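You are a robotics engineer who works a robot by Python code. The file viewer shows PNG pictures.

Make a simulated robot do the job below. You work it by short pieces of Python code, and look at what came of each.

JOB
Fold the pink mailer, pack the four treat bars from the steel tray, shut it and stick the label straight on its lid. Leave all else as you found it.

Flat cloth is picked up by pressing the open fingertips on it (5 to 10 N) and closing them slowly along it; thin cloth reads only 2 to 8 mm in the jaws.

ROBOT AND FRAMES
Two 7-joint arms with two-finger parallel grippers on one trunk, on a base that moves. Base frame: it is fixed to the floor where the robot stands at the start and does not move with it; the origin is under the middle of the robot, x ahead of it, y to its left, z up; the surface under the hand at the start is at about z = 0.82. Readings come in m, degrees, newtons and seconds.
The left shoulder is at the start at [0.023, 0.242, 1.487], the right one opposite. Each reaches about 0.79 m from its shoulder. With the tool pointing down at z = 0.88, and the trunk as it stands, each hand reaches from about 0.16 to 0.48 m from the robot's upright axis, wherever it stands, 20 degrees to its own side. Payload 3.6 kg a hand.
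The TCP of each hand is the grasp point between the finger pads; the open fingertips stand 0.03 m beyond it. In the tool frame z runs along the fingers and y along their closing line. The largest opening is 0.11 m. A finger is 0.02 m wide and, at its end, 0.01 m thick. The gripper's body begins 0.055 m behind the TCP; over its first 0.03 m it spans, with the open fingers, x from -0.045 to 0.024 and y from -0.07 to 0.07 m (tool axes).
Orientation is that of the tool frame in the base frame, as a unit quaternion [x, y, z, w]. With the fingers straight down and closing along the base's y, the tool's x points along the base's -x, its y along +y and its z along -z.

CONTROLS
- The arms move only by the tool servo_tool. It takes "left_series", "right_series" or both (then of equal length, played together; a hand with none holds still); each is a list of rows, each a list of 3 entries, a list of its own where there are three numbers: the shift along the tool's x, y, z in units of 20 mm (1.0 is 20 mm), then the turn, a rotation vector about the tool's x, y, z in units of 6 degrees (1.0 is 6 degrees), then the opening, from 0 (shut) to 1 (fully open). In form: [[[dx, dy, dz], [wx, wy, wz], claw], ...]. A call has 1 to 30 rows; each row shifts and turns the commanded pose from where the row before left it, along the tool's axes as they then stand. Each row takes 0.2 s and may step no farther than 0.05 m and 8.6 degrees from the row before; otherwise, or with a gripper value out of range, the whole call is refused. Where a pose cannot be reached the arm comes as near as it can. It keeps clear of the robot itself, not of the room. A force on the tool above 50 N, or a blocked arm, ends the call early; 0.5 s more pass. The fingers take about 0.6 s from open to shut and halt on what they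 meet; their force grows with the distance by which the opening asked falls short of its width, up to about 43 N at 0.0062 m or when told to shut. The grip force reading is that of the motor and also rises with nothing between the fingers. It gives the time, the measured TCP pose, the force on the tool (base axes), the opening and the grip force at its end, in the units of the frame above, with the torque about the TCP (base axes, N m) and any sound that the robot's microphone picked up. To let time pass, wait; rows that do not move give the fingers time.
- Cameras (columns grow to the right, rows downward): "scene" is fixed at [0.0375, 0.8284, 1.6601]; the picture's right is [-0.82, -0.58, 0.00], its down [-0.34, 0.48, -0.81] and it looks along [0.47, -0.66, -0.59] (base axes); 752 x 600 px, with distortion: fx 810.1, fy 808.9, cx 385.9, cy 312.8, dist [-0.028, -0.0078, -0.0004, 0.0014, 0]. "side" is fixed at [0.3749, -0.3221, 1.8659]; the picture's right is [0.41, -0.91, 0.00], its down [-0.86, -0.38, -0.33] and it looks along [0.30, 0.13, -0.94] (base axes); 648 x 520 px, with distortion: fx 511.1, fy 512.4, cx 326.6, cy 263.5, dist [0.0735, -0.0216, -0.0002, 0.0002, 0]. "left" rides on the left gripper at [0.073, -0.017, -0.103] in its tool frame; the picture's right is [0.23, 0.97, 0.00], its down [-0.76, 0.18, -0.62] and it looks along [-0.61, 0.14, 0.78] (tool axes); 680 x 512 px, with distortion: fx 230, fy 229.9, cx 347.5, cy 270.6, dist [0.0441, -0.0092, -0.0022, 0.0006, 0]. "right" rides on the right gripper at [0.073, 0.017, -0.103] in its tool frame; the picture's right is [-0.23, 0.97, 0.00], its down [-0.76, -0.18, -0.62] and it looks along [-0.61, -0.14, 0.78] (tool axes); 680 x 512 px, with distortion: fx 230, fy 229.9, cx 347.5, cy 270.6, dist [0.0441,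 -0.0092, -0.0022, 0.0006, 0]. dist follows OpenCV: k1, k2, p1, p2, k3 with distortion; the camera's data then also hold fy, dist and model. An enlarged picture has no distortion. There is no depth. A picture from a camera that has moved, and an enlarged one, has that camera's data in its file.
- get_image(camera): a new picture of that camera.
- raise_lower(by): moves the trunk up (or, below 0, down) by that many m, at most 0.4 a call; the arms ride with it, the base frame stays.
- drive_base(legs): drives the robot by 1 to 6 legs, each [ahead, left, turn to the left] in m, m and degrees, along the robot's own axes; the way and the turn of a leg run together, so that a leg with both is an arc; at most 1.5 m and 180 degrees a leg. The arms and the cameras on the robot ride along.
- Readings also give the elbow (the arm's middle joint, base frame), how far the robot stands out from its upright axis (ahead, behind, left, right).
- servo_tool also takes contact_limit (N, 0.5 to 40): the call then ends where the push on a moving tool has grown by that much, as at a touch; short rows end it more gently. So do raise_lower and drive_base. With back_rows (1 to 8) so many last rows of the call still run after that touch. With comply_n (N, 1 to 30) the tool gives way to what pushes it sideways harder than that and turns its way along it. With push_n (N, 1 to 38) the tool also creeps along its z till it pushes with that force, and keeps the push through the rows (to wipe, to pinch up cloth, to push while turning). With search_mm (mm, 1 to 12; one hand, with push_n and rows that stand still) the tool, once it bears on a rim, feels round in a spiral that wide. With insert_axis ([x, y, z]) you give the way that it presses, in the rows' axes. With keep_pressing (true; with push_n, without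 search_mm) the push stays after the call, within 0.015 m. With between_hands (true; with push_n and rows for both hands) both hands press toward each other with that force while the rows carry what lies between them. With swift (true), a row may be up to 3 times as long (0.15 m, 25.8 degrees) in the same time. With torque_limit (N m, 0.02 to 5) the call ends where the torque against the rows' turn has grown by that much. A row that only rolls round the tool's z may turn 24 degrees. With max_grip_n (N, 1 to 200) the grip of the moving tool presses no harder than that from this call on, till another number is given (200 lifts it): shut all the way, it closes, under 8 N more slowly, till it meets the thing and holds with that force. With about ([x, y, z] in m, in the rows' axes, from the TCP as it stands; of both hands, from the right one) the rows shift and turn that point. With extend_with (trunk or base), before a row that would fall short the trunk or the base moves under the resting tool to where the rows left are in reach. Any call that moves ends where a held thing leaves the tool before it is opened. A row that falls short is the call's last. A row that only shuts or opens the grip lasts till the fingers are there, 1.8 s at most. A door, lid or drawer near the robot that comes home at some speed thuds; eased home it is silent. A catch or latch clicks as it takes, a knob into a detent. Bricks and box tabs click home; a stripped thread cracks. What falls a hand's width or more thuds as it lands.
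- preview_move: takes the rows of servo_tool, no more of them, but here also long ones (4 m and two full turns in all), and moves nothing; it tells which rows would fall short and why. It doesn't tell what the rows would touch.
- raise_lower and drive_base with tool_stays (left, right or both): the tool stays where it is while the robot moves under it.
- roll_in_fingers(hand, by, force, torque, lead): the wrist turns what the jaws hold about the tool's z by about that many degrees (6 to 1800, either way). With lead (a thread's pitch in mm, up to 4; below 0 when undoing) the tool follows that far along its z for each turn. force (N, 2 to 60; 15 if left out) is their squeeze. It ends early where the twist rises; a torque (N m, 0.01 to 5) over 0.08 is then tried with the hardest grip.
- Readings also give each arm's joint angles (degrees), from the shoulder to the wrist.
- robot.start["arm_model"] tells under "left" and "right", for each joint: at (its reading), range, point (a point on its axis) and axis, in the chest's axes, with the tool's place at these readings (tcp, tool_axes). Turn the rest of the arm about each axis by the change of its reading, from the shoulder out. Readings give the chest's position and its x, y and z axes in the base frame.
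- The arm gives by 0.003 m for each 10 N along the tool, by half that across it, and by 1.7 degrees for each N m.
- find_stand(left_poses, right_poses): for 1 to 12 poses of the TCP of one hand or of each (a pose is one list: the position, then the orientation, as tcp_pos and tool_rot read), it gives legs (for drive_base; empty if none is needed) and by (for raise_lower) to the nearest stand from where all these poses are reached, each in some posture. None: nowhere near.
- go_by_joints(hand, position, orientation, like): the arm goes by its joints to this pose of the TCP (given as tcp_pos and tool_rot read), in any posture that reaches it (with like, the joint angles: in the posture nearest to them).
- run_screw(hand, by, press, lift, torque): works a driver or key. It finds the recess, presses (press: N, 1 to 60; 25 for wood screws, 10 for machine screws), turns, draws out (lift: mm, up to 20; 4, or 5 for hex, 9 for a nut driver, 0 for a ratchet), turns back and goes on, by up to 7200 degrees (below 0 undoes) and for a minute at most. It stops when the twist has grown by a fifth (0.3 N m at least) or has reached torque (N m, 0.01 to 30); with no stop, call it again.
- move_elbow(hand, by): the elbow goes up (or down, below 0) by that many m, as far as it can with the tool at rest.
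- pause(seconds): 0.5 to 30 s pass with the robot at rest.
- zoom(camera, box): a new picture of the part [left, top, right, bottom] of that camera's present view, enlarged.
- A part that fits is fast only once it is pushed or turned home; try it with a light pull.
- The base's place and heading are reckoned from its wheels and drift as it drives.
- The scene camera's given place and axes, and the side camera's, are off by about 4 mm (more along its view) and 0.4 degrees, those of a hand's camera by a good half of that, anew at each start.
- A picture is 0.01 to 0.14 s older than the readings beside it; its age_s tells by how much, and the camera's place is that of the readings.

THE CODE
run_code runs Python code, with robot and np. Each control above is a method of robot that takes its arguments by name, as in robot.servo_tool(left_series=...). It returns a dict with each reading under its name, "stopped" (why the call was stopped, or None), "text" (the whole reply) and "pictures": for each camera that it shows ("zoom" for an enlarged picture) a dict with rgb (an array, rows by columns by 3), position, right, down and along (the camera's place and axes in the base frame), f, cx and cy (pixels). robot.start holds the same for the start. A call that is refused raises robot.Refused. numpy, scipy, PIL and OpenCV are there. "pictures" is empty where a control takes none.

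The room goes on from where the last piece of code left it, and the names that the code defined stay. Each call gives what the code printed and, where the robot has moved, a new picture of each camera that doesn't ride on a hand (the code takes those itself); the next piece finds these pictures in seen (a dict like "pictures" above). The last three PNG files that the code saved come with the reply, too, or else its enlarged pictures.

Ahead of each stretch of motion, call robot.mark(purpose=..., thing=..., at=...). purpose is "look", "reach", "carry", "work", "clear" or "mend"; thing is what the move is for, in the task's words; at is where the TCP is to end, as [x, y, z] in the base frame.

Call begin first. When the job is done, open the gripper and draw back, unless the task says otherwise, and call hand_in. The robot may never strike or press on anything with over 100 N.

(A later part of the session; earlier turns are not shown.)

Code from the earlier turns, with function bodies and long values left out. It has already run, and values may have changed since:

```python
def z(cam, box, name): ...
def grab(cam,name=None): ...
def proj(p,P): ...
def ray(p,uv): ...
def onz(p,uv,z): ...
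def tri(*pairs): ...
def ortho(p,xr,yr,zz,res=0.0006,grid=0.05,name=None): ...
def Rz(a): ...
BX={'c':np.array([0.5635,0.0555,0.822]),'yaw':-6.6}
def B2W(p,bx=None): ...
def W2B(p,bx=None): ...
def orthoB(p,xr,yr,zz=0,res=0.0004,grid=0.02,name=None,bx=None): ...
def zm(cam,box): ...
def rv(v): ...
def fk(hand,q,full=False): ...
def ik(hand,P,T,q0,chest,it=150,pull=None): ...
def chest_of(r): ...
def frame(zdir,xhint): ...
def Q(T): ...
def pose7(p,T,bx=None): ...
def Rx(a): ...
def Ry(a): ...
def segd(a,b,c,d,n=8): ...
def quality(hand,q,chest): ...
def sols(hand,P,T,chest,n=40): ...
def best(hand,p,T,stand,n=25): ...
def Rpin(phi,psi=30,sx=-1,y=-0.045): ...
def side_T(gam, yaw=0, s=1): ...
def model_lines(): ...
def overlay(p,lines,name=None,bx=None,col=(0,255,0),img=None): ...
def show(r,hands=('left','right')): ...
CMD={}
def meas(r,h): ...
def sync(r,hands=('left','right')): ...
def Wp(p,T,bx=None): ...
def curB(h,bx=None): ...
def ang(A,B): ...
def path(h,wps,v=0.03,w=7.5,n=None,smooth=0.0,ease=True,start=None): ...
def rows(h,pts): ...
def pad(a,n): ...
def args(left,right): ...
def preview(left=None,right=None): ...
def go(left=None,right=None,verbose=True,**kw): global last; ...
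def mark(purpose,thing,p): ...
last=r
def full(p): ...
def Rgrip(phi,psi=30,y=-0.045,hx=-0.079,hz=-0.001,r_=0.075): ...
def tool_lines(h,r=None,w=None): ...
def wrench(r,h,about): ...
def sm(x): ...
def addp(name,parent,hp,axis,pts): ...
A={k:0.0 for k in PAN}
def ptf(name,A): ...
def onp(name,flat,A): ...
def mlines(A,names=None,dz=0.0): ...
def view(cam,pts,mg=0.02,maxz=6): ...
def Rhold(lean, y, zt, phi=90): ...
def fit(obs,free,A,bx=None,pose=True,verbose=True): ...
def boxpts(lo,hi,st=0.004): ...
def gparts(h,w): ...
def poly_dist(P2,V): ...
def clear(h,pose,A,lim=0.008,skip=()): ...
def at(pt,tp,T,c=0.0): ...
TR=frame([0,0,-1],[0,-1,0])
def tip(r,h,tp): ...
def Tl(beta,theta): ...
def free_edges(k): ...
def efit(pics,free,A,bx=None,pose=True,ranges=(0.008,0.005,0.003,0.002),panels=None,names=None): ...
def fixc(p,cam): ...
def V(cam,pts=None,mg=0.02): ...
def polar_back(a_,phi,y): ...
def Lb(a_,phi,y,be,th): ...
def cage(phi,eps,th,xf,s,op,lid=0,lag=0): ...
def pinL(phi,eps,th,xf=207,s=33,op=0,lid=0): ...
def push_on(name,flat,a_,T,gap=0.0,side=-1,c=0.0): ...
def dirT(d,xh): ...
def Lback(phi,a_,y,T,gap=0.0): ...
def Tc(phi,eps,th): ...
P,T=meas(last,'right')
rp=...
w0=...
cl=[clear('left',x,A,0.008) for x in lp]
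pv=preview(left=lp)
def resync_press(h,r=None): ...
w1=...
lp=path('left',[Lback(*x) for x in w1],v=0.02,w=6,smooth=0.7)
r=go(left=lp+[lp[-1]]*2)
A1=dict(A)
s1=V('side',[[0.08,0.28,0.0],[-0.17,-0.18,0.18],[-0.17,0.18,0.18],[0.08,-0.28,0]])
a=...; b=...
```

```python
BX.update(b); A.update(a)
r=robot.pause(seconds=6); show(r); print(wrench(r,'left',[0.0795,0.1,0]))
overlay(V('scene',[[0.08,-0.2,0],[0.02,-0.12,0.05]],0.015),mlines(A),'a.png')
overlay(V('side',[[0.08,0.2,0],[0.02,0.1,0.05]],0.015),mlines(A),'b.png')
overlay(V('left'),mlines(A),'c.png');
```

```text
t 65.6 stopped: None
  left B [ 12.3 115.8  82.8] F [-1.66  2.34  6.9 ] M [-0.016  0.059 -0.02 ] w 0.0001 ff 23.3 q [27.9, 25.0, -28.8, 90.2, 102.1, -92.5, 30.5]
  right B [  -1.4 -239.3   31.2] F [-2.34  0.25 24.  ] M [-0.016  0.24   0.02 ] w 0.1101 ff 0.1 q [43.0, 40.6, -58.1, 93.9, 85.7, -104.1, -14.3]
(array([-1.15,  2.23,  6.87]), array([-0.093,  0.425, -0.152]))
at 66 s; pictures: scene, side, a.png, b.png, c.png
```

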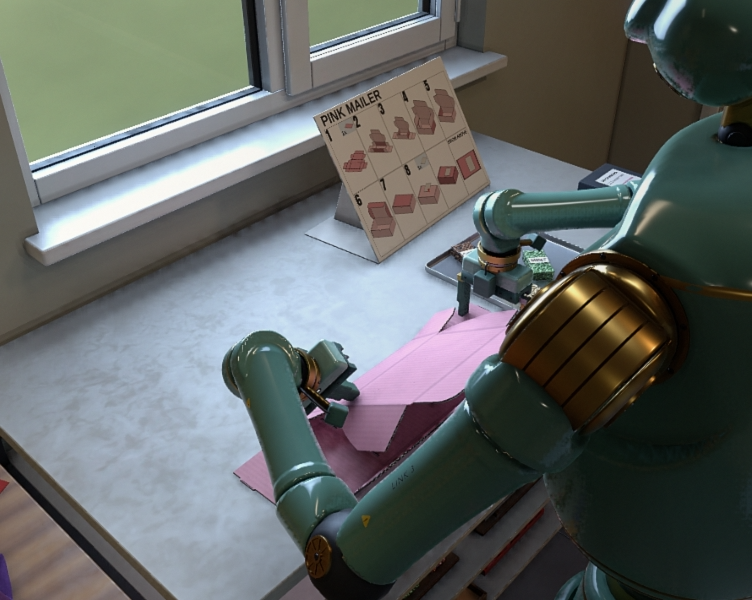

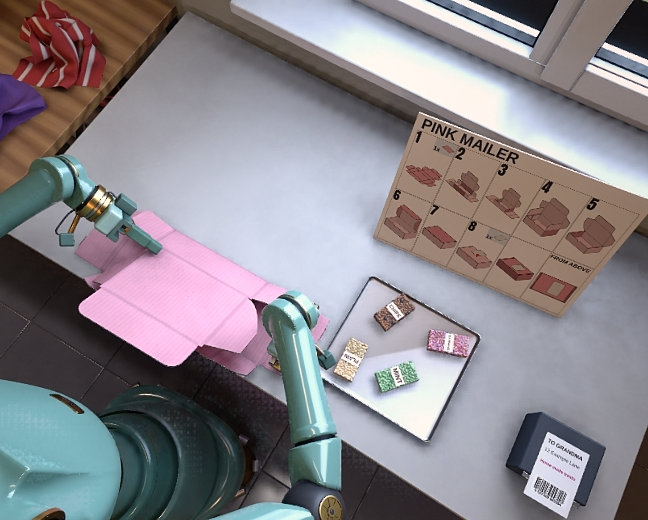

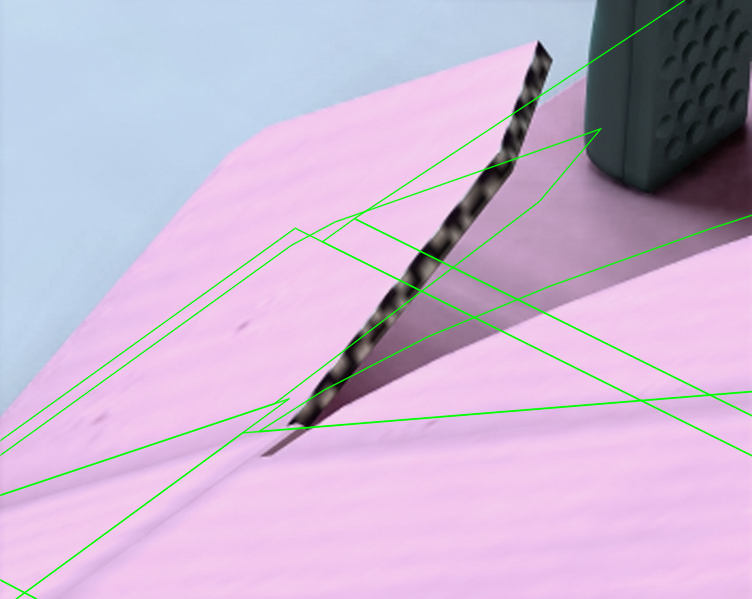

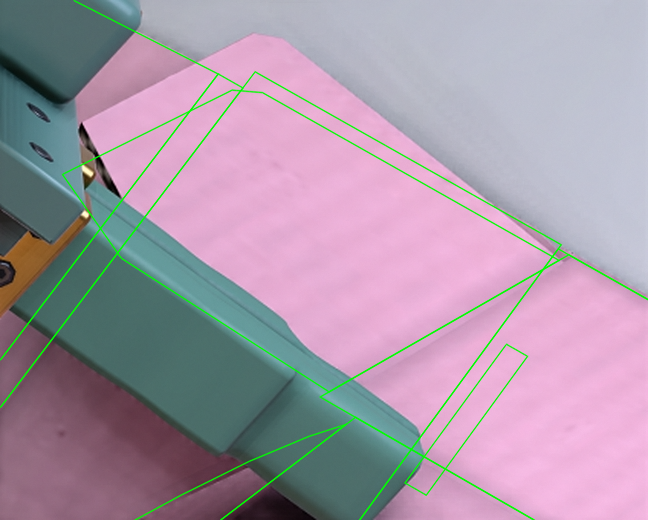

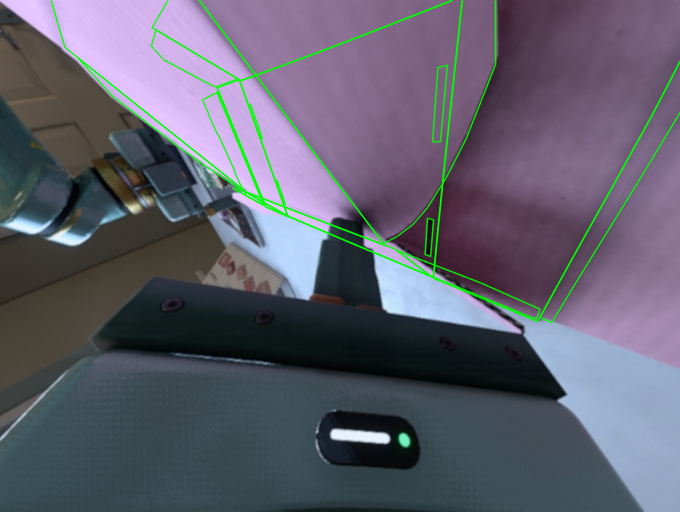

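```python
w1=[(134,88,94,Tc(35,37,-24),0),(118,86,96,Tc(40,34,-28),0),(100,85,100,Tc(42,30,-27),0.0),(82,85,104,Tc(42,24,-20),0.002),(66,85,106,Tc(38,20,-12),0.004)]
lp=path('left',[Lback(*x) for x in w1],v=0.016,w=6,smooth=0.7); print(len(lp))
aa=dict(A); aa.update(back=72,lid=4); print(clear('left',lp[-1],aa,0.01))
preview(left=lp)
mark('clear','back wall of the pink mailer',lp[-1][0])
r=go(left=lp+[lp[-1]]*2); print(wrench(r,'left',[0.0795,0.1,0]))
A1=dict(A); A1.update(back=70,lid=4,dustL=43,beL=-3,beR=-3)
def allviews(top=0.3,xr=(-0.13,0.2)):
    P=[[xr[0],0.28,0],[xr[0],-0.28,0],[xr[1],0.2,top],[xr[1],-0.2,top],[0.08,0.28,0],[0.08,-0.28,0],[xr[0],0.2,0.08],[xr[0],-0.2,0.08]]
    return [V('side',P,0.005),V('scene',P,0.005)]
b,a=efit(allviews()+[V('left')],['back','lid','beL','beR','front','dustL'],A1,names=['a.png','b.png','c.png'],ranges=(0.02,0.012,0.008,0.004,0.002))
```

```text
10
{'f-/dustL': np.float64(9.9), 'body/dustL': np.float64(7.5)}
every row is in reach
t 68.9 stopped: None
  left B [131.3 132.2  81.5] F [-0.06  0.6   0.1 ] M [-0.012  0.019 -0.01 ] w 0.0001 ff 23.0 q [50.1, 10.5, -16.3, 32.5, 117.8, -98.8, -17.5]
  right B [  -1.4 -239.3   31.2] F [-3.43  0.14 24.  ] M [-0.038  0.167  0.02 ] w 0.1101 ff 0.0 q [42.9, 40.6, -58.1, 93.9, 85.6, -104.0, -14.3]
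  >> left joints allow a turn about the tool's z of: [150.0, -190.0]
(array([ 0.28,  0.05, -0.17]), array([-0.022,  0.05 , -0.016]))
shift [-0.3 -0.2] dyaw -0.03 {'back': 78.6, 'lid': 1.2, 'beL': 0.8, 'beR': -1.0, 'front': 56.3, 'dustL': 42.8} n 842 med 0.53
at 69 s; pictures: scene, side, a.png, b.png, c.png
```

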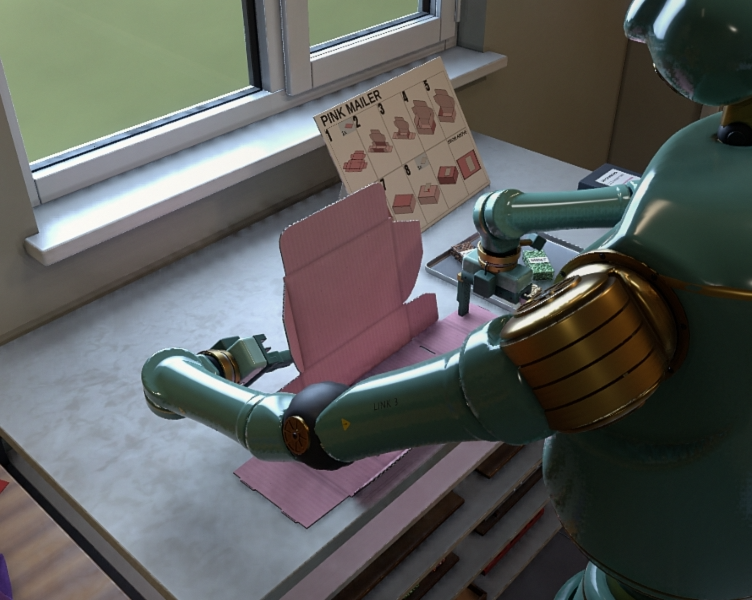

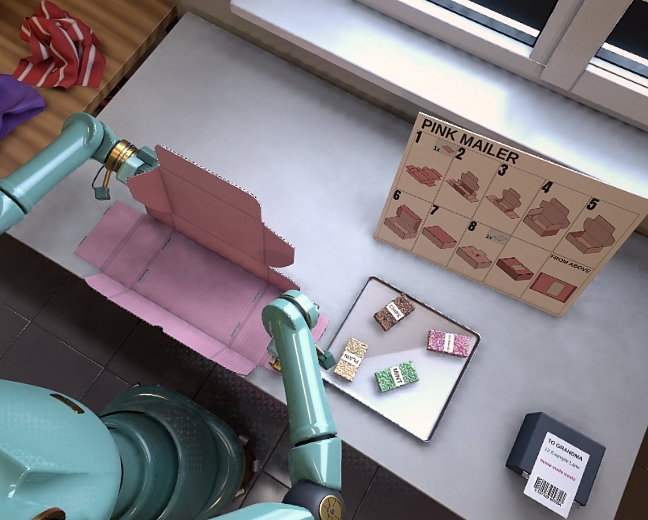

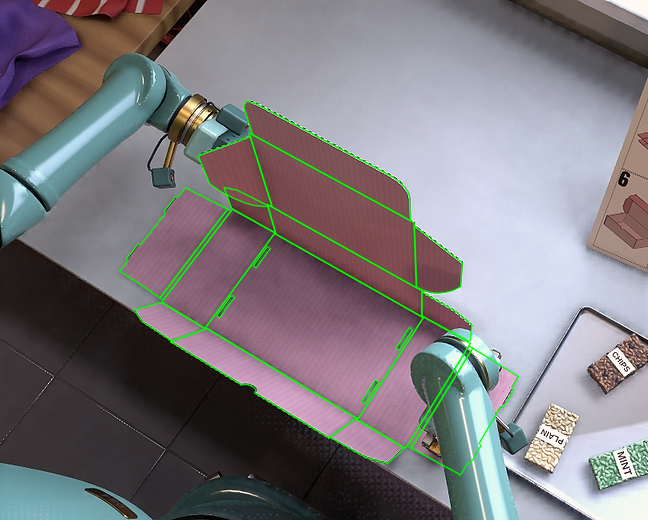

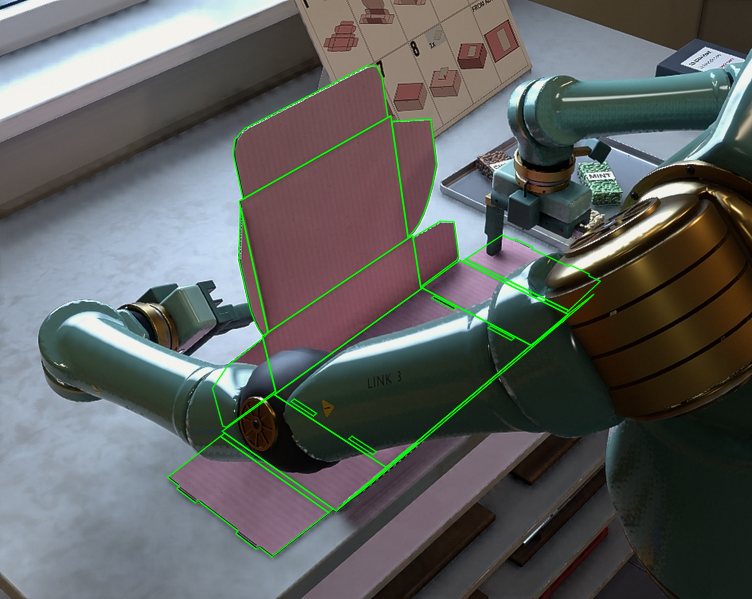

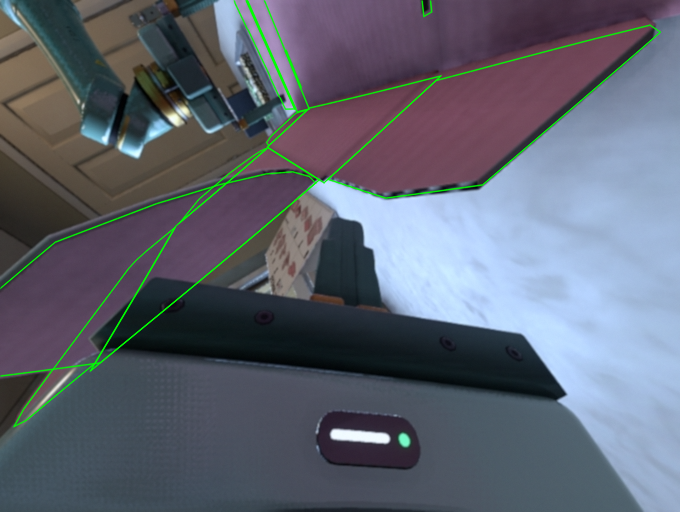

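```python
BX.update(b); A.update(a); A.update(beL=0,beR=0)
def Tdir(d,s=1,roll=0):
    return frame(d,[-1,0,0])@Rz(roll)
def ear_pose(name,wall,phw,eps,d,r_=56,h=27,gap=0.0,s=1,T=None):
    aa=dict(A); aa[wall]=phw; aa[name]=eps
    xf=79.5+h if wall=='back' else -79-h
    T=Tdir(d) if T is None else T
    return push_on(name,(xf,s*(120.5+r_)),aa,T,gap),aa
spec=[(79,0,(-0.12,-0.66,-0.74),56,27,0.006),(84,20,(-0.1,-0.62,-0.78),56,27,0),(86,45,(0,-0.56,-0.83),56,27,0),(84,70,(0.1,-0.46,-0.88),56,27,0),(79,95,(0.18,-0.32,-0.93),56,27,0),(74,120,(0.22,-0.18,-0.96),56,27,0),(71,136,(0.25,-0.1,-0.96),56,27,0),(70,147,(0.26,-0.08,-0.96),56,27,0)]
W=[]
for ph,e,d,r_,h,g in spec:
    x,aa=ear_pose('beL','back',ph,e,d,r_,h,g); W.append(x); print(e,(x[0]*1000).round(),clear('left',x,aa,0.012))
p0,T0,_=curB('left')
pre=[(np.array([0.128,0.175,0.07]),Tdir((0.0,-0.78,-0.62)),0.0)]
lp=path('left',pre+W[:1],v=0.025,w=7,smooth=0.8)
print([clear('left',x,A,0.008) for x in lp])
lp2=path('left',W[1:],v=0.016,w=7,smooth=0.5,start=lp[-1]); print(len(lp),len(lp2))
preview(left=lp+lp2)
```

```text
0 [107. 196.  45.] {'f+/beL': np.float64(5.6), 'f-/beL': np.float64(3.7)}
20 [ 79. 196.  51.] {'f+/beL': np.float64(3.3), 'f-/beL': np.float64(0.0)}
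45 [ 52. 187.  54.] {'f+/beL': np.float64(6.1), 'f-/beL': np.float64(0.0), 'body/dustL': np.float64(9.0)}
70 [ 32. 166.  58.] {'f+/beL': np.float64(8.5), 'f-/beL': np.float64(0.0), 'body/dustL': np.float64(1.7)}
95 [ 24. 136.  65.] {'f+/beL': np.float64(9.4), 'f-/beL': np.float64(0.0), 'body/dustL': np.float64(6.6)}
120 [ 27. 110.  70.] {'f+/beL': np.float64(8.3), 'f-/beL': np.float64(0.0)}
136 [34. 93. 70.] {'f+/beL': np.float64(6.7), 'f-/beL': np.float64(0.0)}
147 [42. 83. 69.] {'f+/beL': np.float64(5.2), 'f-/beL': np.float64(0.0)}
[{}, {}, {}, {}, {}, {}, {}, {'f-/beL': np.float64(7.7)}, {'f+/beL': np.float64(5.3), 'f-/beL': np.float64(3.3)}]
9 12
every row is in reach
at 69 s; pictures: scene, side
```

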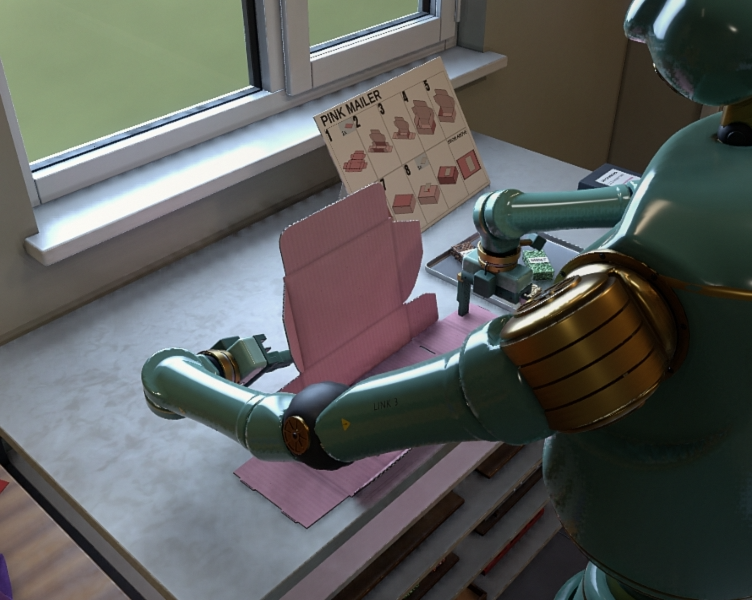

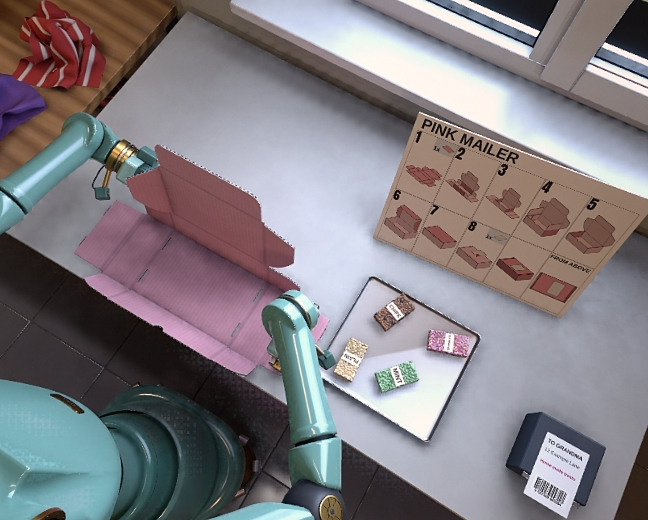

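```python
spec=[(79,0,(-0.12,-0.68,-0.72),56,27,0.006),(84,20,(-0.1,-0.66,-0.75),56,27,0),(86,45,(0,-0.63,-0.78),56,27,0),(84,70,(0.1,-0.56,-0.82),56,27,0),(79,95,(0.18,-0.42,-0.89),56,27,0),(74,120,(0.22,-0.24,-0.95),56,27,0),(71,136,(0.25,-0.12,-0.96),56,27,0),(70,147,(0.26,-0.08,-0.96),56,27,0)]
W=[ear_pose('beL','back',ph,e,d,r_,h,g)[0] for ph,e,d,r_,h,g in spec]
lp=path('left',pre+W[:1],v=0.025,w=7,smooth=0.8)
lp2=path('left',W[1:],v=0.016,w=7,smooth=0.5,start=lp[-1])
mark('reach','back left ear of the pink mailer',lp[-1][0])
r=go(left=lp,verbose=False)
mark('work','back left ear of the pink mailer',lp2[-1][0])
r=go(left=lp2+[lp2[-1]]*3); print(wrench(r,'left',[0.0795,0.1205,0]))
A1=dict(A); A1.update(back=70,beL=147)
P=[[0,0.2,0],[0.12,0.2,0.1],[0,0.03,0],[0.12,0.03,0.1]]
b,a=efit([V('side',P),V('left')]+allviews(),['back','beL'],A1,names=['a.png','b.png'],ranges=(0.012,0.008,0.004,0.002))
```

```text
t 74.5 stopped: None
  left B [44.3 83.9 69.9] F [-1.15 -0.53  0.1 ] M [-0.041  0.006  0.02 ] w 0.0001 ff 24.1 q [39.9, 15.4, -50.5, 92.8, 63.6, -110.0, 86.8]
  right B [  -0.9 -239.2   31.2] F [-2.58  0.63 24.2 ] M [-0.032  0.208  0.07 ] w 0.1101 ff 0.0 q [43.0, 40.6, -58.1, 93.9, 85.6, -104.0, -14.3]
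  >> left joints allow a turn about the tool's z of: [270.0, -110.0]
(array([-0.35,  0.45,  0.28]), array([-0.082, -0.009, -0.009]))
shift [-0.2  0.1] dyaw 0.02 {'back': 66.9, 'beL': 147.2} n 775 med 0.46
at 75 s; pictures: scene, side, a.png, b.png
```

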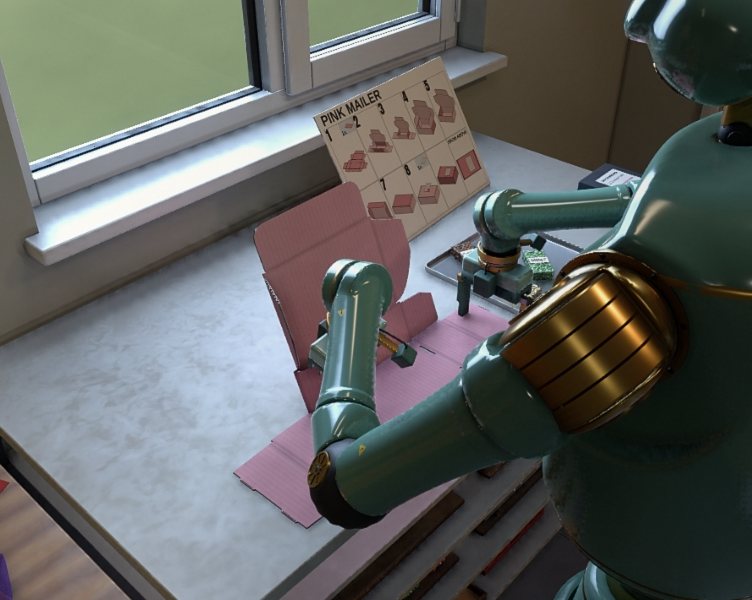

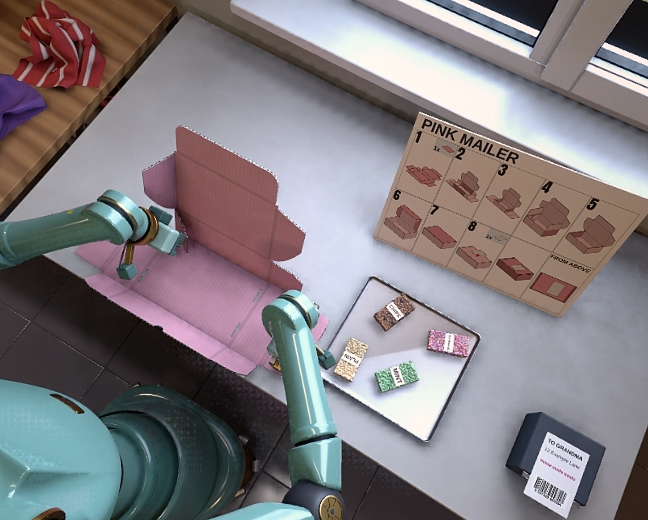

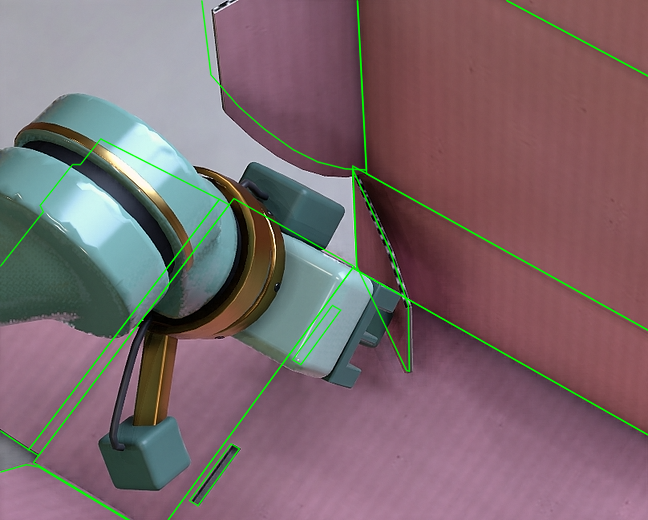

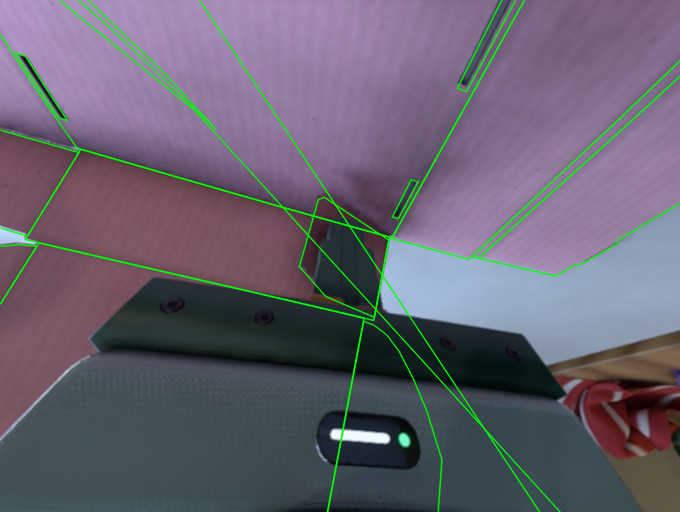

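```python
spec=[(72,132,(0.25,-0.12,-0.96),57,27,0),(76,110,(0.25,-0.24,-0.95),60,27,0),(79,88,(0.27,-0.3,-0.9),68,30,0)]
W=[ear_pose('beL','back',ph,e,d,r_,h,g)[0] for ph,e,d,r_,h,g in spec]
TF=Tdir((0.55,-0.25,-0.8))
W+=[at([-0.025,0.135,0.06],[0,0,.03],Tdir((0.35,-0.3,-0.88))),at([-0.085,0.10,0.092],[0,0,.03],Tdir((0.45,-0.28,-0.85)))]
lp=path('left',W,v=0.022,w=7,smooth=0.6); print(len(lp)); preview(left=lp)
mark('clear','back left ear of the pink mailer',lp[-1][0])
r=go(left=lp)
A1=dict(A); A1.update(back=78,beL=78,dustL=50)
P=[[0,0.2,0],[0.12,0.2,0.22],[0,0.03,0],[0.12,0.03,0.22]]
b,a=efit([V('side',P),V('left')]+allviews(),['back','beL','dustL','lid'],A1,names=['a.png','b.png'],ranges=(0.012,0.008,0.004,0.002))
```

```text
10
every row is in reach
t 76.9 stopped: None
  left B [-96.5 108.4 118.4] F [0.  0.  0.1] M [ 0.005 -0.05  -0.03 ] w 0.0001 ff 23.4 q [14.5, 30.9, -45.2, 135.7, 50.1, -106.1, 97.3]
  right B [  -0.9 -239.1   31.2] F [-3.11 -0.03 23.5 ] M [-0.042  0.207  0.03 ] w 0.1101 ff 0.2 q [43.0, 40.6, -58.1, 93.9, 85.7, -104.1, -14.2]
  >> left joints allow a turn about the tool's z of: [340.0, -100.0]
shift [-0.1 -0.2] dyaw 0.05 {'back': 66.6, 'beL': 76.2, 'dustL': 62.0, 'lid': 2.2} n 996 med 0.45
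at 77 s; pictures: scene, side, a.png, b.png
```

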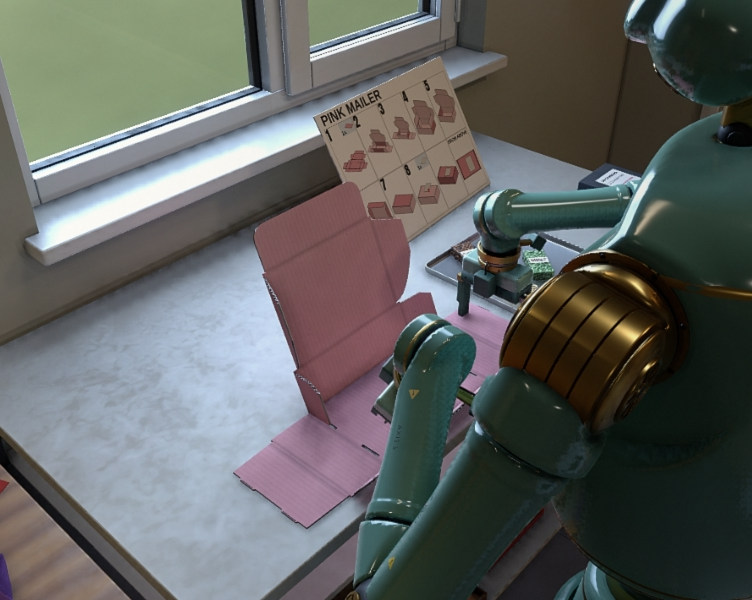

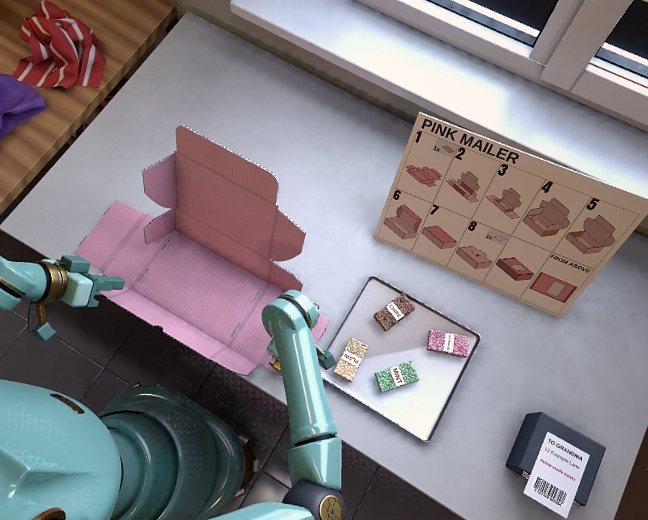

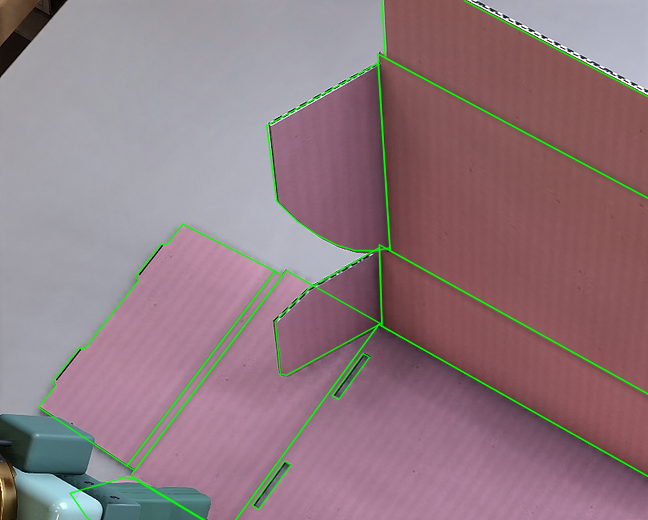

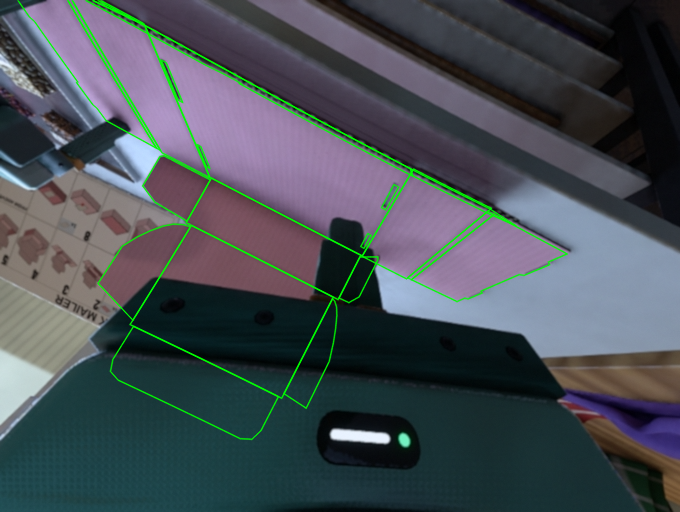

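```python
BX.update(b); A.update(a)
def Lfront(phi,r_,y,d,gap=0.0):
    aa=dict(A); aa.update(front=phi); return push_on('front',(-79-r_,y),aa,Tdir(d),gap),aa
spec=[(56,58,55,(0.52,-0.52,-0.68),0.005),(75,58,55,(0.5,-0.5,-0.7),0),(95,58,55,(0.46,-0.45,-0.76),0),(115,58,55,(0.42,-0.4,-0.81),0),(132,58,55,(0.38,-0.36,-0.85),0),(145,58,55,(0.35,-0.33,-0.87),0)]
W=[]
for s_ in spec:
    x,aa=Lfront(*s_); W.append(x); print(s_[0],(x[0]*1000).round(),clear('left',x,aa,0.012))
pre=[at([-0.135,0.072,0.088],[0,0,.03],Tdir((0.5,-0.42,-0.76))),at([-0.143,0.06,0.06],[0,0,.03],Tdir((0.52,-0.5,-0.7)))]
lp=path('left',pre+W[:1],v=0.02,w=7,smooth=0.6)
print([clear('left',x,A,0.008) for x in lp])
lp2=path('left',W[1:-1],v=0.013,w=7,smooth=0.5,start=lp[-1],ease=False); lp2+=path('left',W[-1:],v=0.003,start=lp2[-1],ease=False); print(len(lp),len(lp2))
preview(left=lp+lp2)
```

```text
56 [-143.   71.   58.] {'f+/front': np.float64(8.4), 'f-/front': np.float64(5.0)}
75 [-121.   70.   74.] {'f+/front': np.float64(1.5), 'f-/front': np.float64(0.0)}
95 [-98.  69.  82.] {'f+/front': np.float64(0.0), 'f-/front': np.float64(0.4)}
115 [-76.  67.  81.] {'f+/front': np.float64(0.0), 'f-/front': np.float64(1.9)}
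132 [-58.  66.  74.] {'f+/front': np.float64(0.0), 'f-/front': np.float64(2.6)}
145 [-46.  65.  65.] {'f+/front': np.float64(0.0), 'f-/front': np.float64(2.9)}
[{}, {}, {}, {}, {}, {'f-/front': np.float64(5.5)}, {'f-/front': np.float64(5.4)}]
7 14
every row is in reach
at 77 s; pictures: scene, side
```

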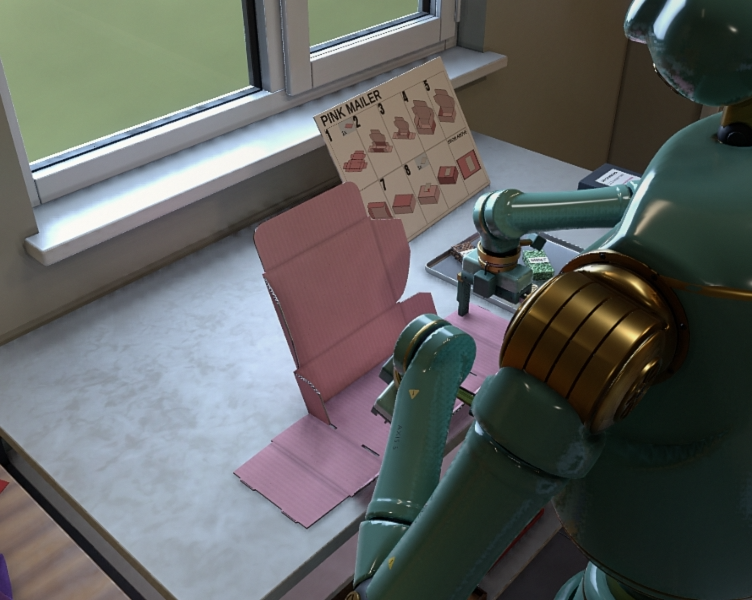

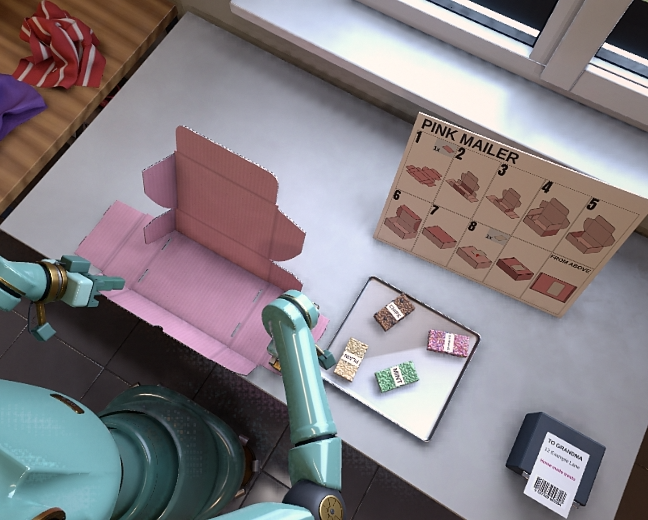

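```python
mark('reach','front wall of the pink mailer',lp[-1][0])
r=go(left=lp,verbose=False)
mark('work','front wall of the pink mailer',lp2[-1][0])
r=go(left=lp2+[lp2[-1]]*3); print(wrench(r,'left',[-0.079,0.05,0]))
A1=dict(A); A1.update(front=143,feL=-8,feR=-8)
P=[[-0.1,0.2,0],[0.0,0.2,0.06],[-0.1,-0.2,0],[0.0,-0.2,0.06]]
b,a=efit([V('side',P),V('left')]+allviews(),['front','feL','feR','back'],A1,names=['a.png','b.png'],ranges=(0.012,0.008,0.004,0.002))
```

```text
t 82.2 stopped: None
  left B [-45.1  64.8  66.7] F [-5.04  0.07  3.6 ] M [ 0.007  0.121 -0.01 ] w 0.0001 ff 23.2 q [24.5, 25.0, -51.0, 115.4, 52.7, -93.6, 90.5]
  right B [  -0.7 -238.8   30.7] F [ 1.35  0.55 23.1 ] M [-0.014  0.23  -0.77 ] w 0.1101 ff 0.1 q [43.1, 40.6, -58.0, 93.7, 85.8, -104.2, -12.8]
  >> left joints allow a turn about the tool's z of: [330.0, -110.0]
(array([-6.09,  0.13,  3.29]), array([ 0.048, -0.396,  0.085]))
shift [ 7.9 -0.3] dyaw -1.64 {'front': 137.1, 'feL': -2.7, 'feR': -2.5, 'back': 66.0} n 1030 med 0.58
at 82 s; pictures: scene, side, a.png, b.png
```

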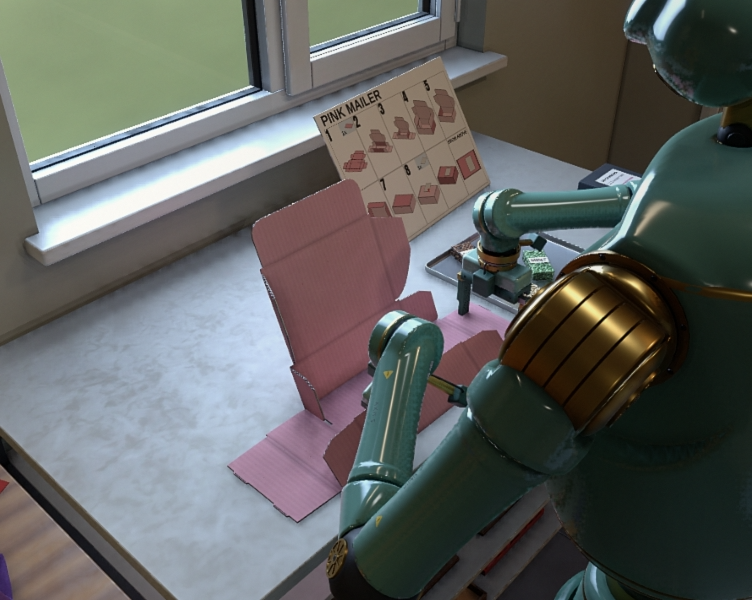

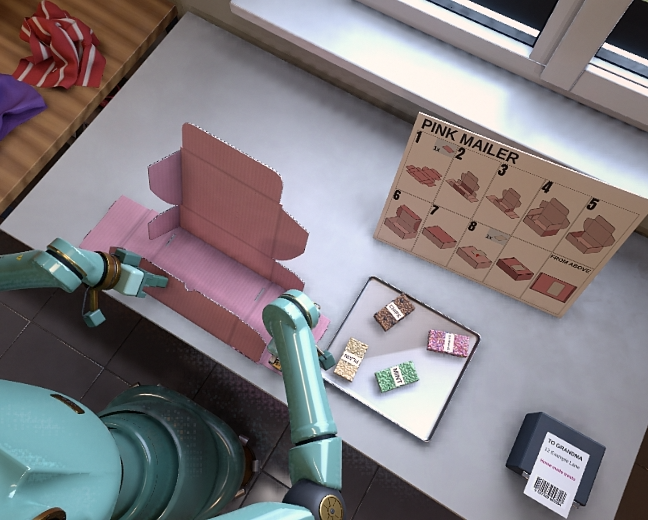

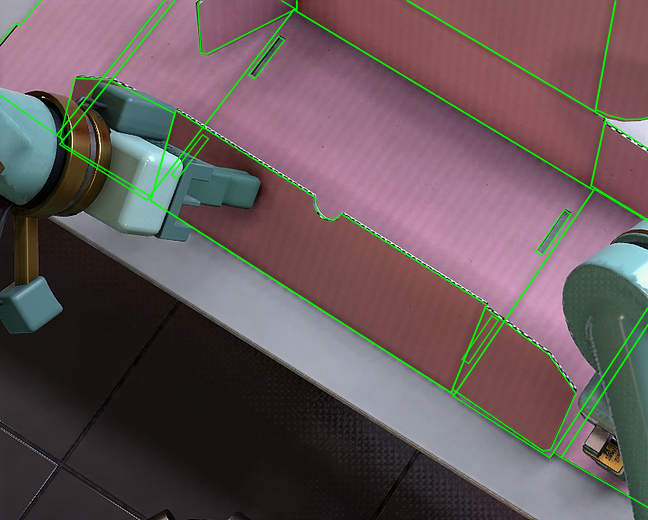

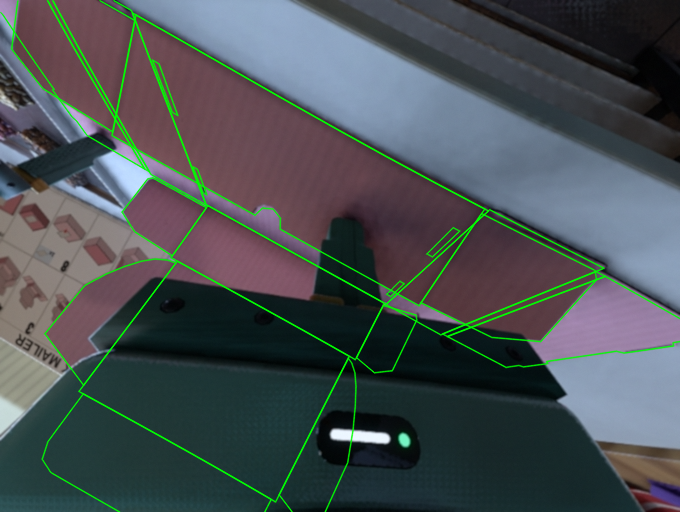

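```python
p0,T0,_=curB('left')
pts=[(p0+[0.0,0,-0.0015*k],T0,0.0) for k in range(1,9)]
r=go(left=pts+[pts[-1]]*2,contact_limit=11); print(wrench(r,'left',[-0.079,0.05,0]))
r=robot.pause(seconds=5); show(r); last=r; print(wrench(r,'left',[-0.079,0.05,0]))
A1=dict(a); A1.update(front=148,feL=-10,feR=-10)
b,a=efit([V('side',P),V('left')]+allviews(),['front','feL','feR','back'],A1,names=['a.png','b.png'],ranges=(0.012,0.008,0.004,0.002))
```

```text
t 84.2 stopped: stopped in row 7 (left hand): the force on the tool changed by as much as was asked; the commanded pose now lies on the row's line, as far along as the tool got
  left B [-44.9  64.1  65.7] F [-3.26  1.36  2.3 ] M [0.023 0.063 0.06 ] w 0.0001 ff 23.6 q [24.4, 24.9, -51.0, 115.1, 52.2, -92.9, 90.0]
  right B [  -0.7 -238.8   30.7] F [ 1.38  1.25 23.2 ] M [ 0.001  0.272 -0.77 ] w 0.1101 ff 0.1 q [43.1, 40.6, -58.0, 93.8, 85.8, -104.2, -12.8]
  >> left joints allow a turn about the tool's z of: [330.0, -110.0]
  >> stopped in row 7 (left hand): the force on the tool changed by as much as was asked; the commanded pose now lies on the row's line, as far along as the tool got
(array([-3.26,  1.36,  2.3 ]), array([-0.034, -0.23 ,  0.153]))
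t 89.2 stopped: None
  left B [-45.   64.   66.1] F [-2.94  0.19  4.2 ] M [ 0.047  0.035 -0.04 ] w 0.0001 ff 23.2 q [24.6, 24.9, -51.0, 115.0, 52.7, -93.4, 90.1]
  right B [  -0.7 -238.8   30.7] F [ 0.37  0.34 23.5 ] M [ 0.012  0.263 -0.77 ] w 0.1101 ff 0.0 q [43.1, 40.6, -58.0, 93.8, 85.8, -104.2, -12.8]
(array([-3.22, -0.02,  3.06]), array([ 0.091, -0.282,  0.004]))
shift [ 8.  -0.3] dyaw -1.66 {'front': 138.7, 'feL': -7.0, 'feR': -5.8, 'back': 66.1} n 1023 med 0.56
at 89 s; pictures: scene, side, a.png, b.png
```

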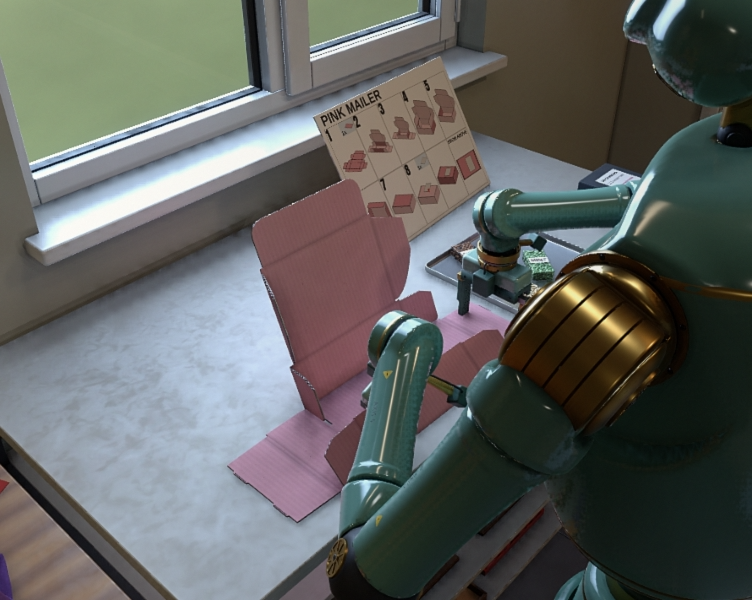

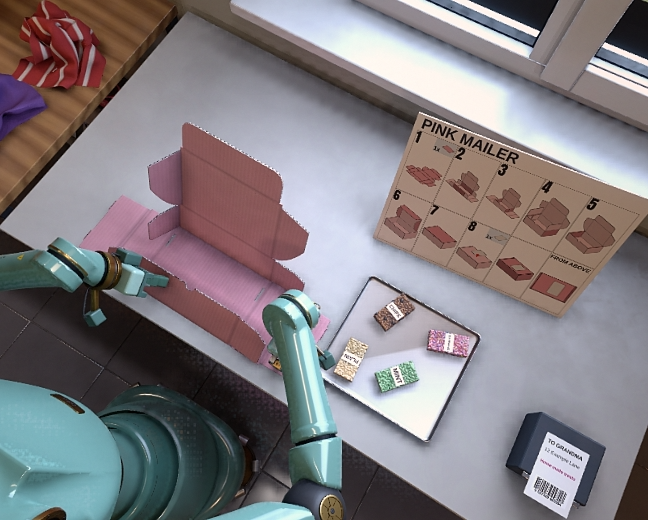

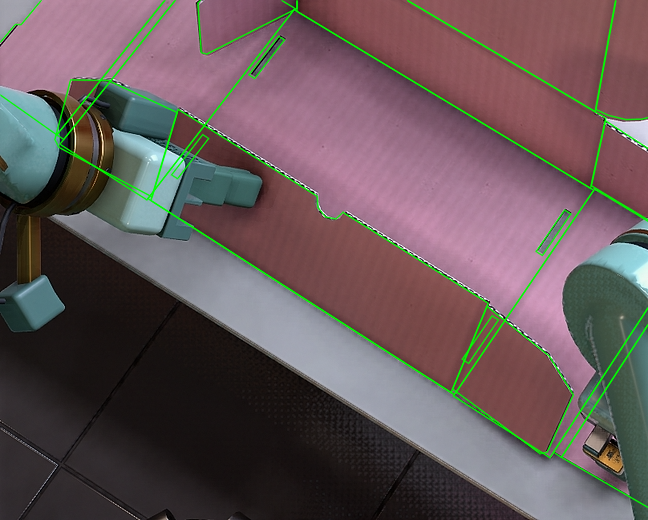

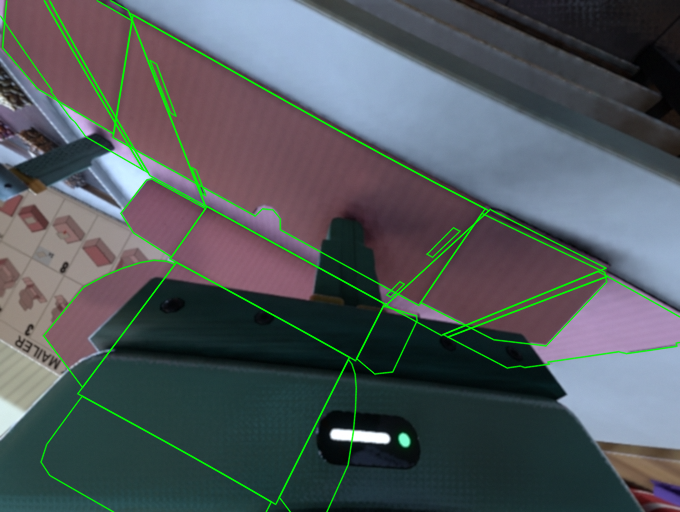

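```python
bL=dict(b); BX['c']=B2W([0.003,0,0]); BX['yaw']-=0.6
spec=[(128,56,55,(0.38,-0.36,-0.85),0),(110,57,55,(0.42,-0.4,-0.81),0),(90,57,55,(0.46,-0.45,-0.76),0),(72,56,58,(0.48,-0.46,-0.75),0.004),(70,50,100,(0.46,-0.46,-0.76),0.009)]
W=[Lfront(*s_)[0] for s_ in spec]
x,aa=ear_pose('feL','front',76,0,(0.42,-0.45,-0.79),56,30,0.010); W.append(x)
lp=path('left',W,v=0.022,w=7,smooth=0.5); print(len(lp))
print([clear('left',x,aa,0.008) for x in lp[5:]]); preview(left=lp)
mark('reach','front left ear of the pink mailer',lp[-1][0])
r=go(left=lp)
A1=dict(A); A1.update(front=76,feL=0,feR=0,back=66)
P=[[-0.12,0.2,0],[-0.05,0.2,0.07],[-0.12,-0.2,0],[-0.05,-0.2,0.07]]
b,a=efit([V('side',P),V('left')]+allviews(),['front','feL','feR','back','beL'],A1,names=['a.png','b.png'],ranges=(0.012,0.008,0.004,0.002))
```

```text
11
[{}, {}, {}, {}, {}, {}]
every row is in reach
t 91.7 stopped: None
  left B [-118.9  190.9   45.1] F [ 0.54 -0.34  0.1 ] M [ 0.013 -0.029  0.03 ] w 0.0001 ff 23.1 q [4.8, 56.7, -44.7, 127.9, 43.6, -53.5, 80.2]
  right B [  -1.2 -238.8   30.7] F [ 0.09  0.92 23.5 ] M [-0.055  0.215 -0.68 ] w 0.1102 ff 0.0 q [43.1, 40.6, -58.0, 93.9, 85.8, -104.2, -12.8]
  >> left joints allow a turn about the tool's z of: [330.0, -140.0]
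shift [ 4.6 -0.1] dyaw -1.0 {'front': 80.1, 'feL': 0.2, 'feR': -0.2, 'back': 65.8, 'beL': 76.1} n 1008 med 0.63
at 92 s; pictures: scene, side, a.png, b.png
```

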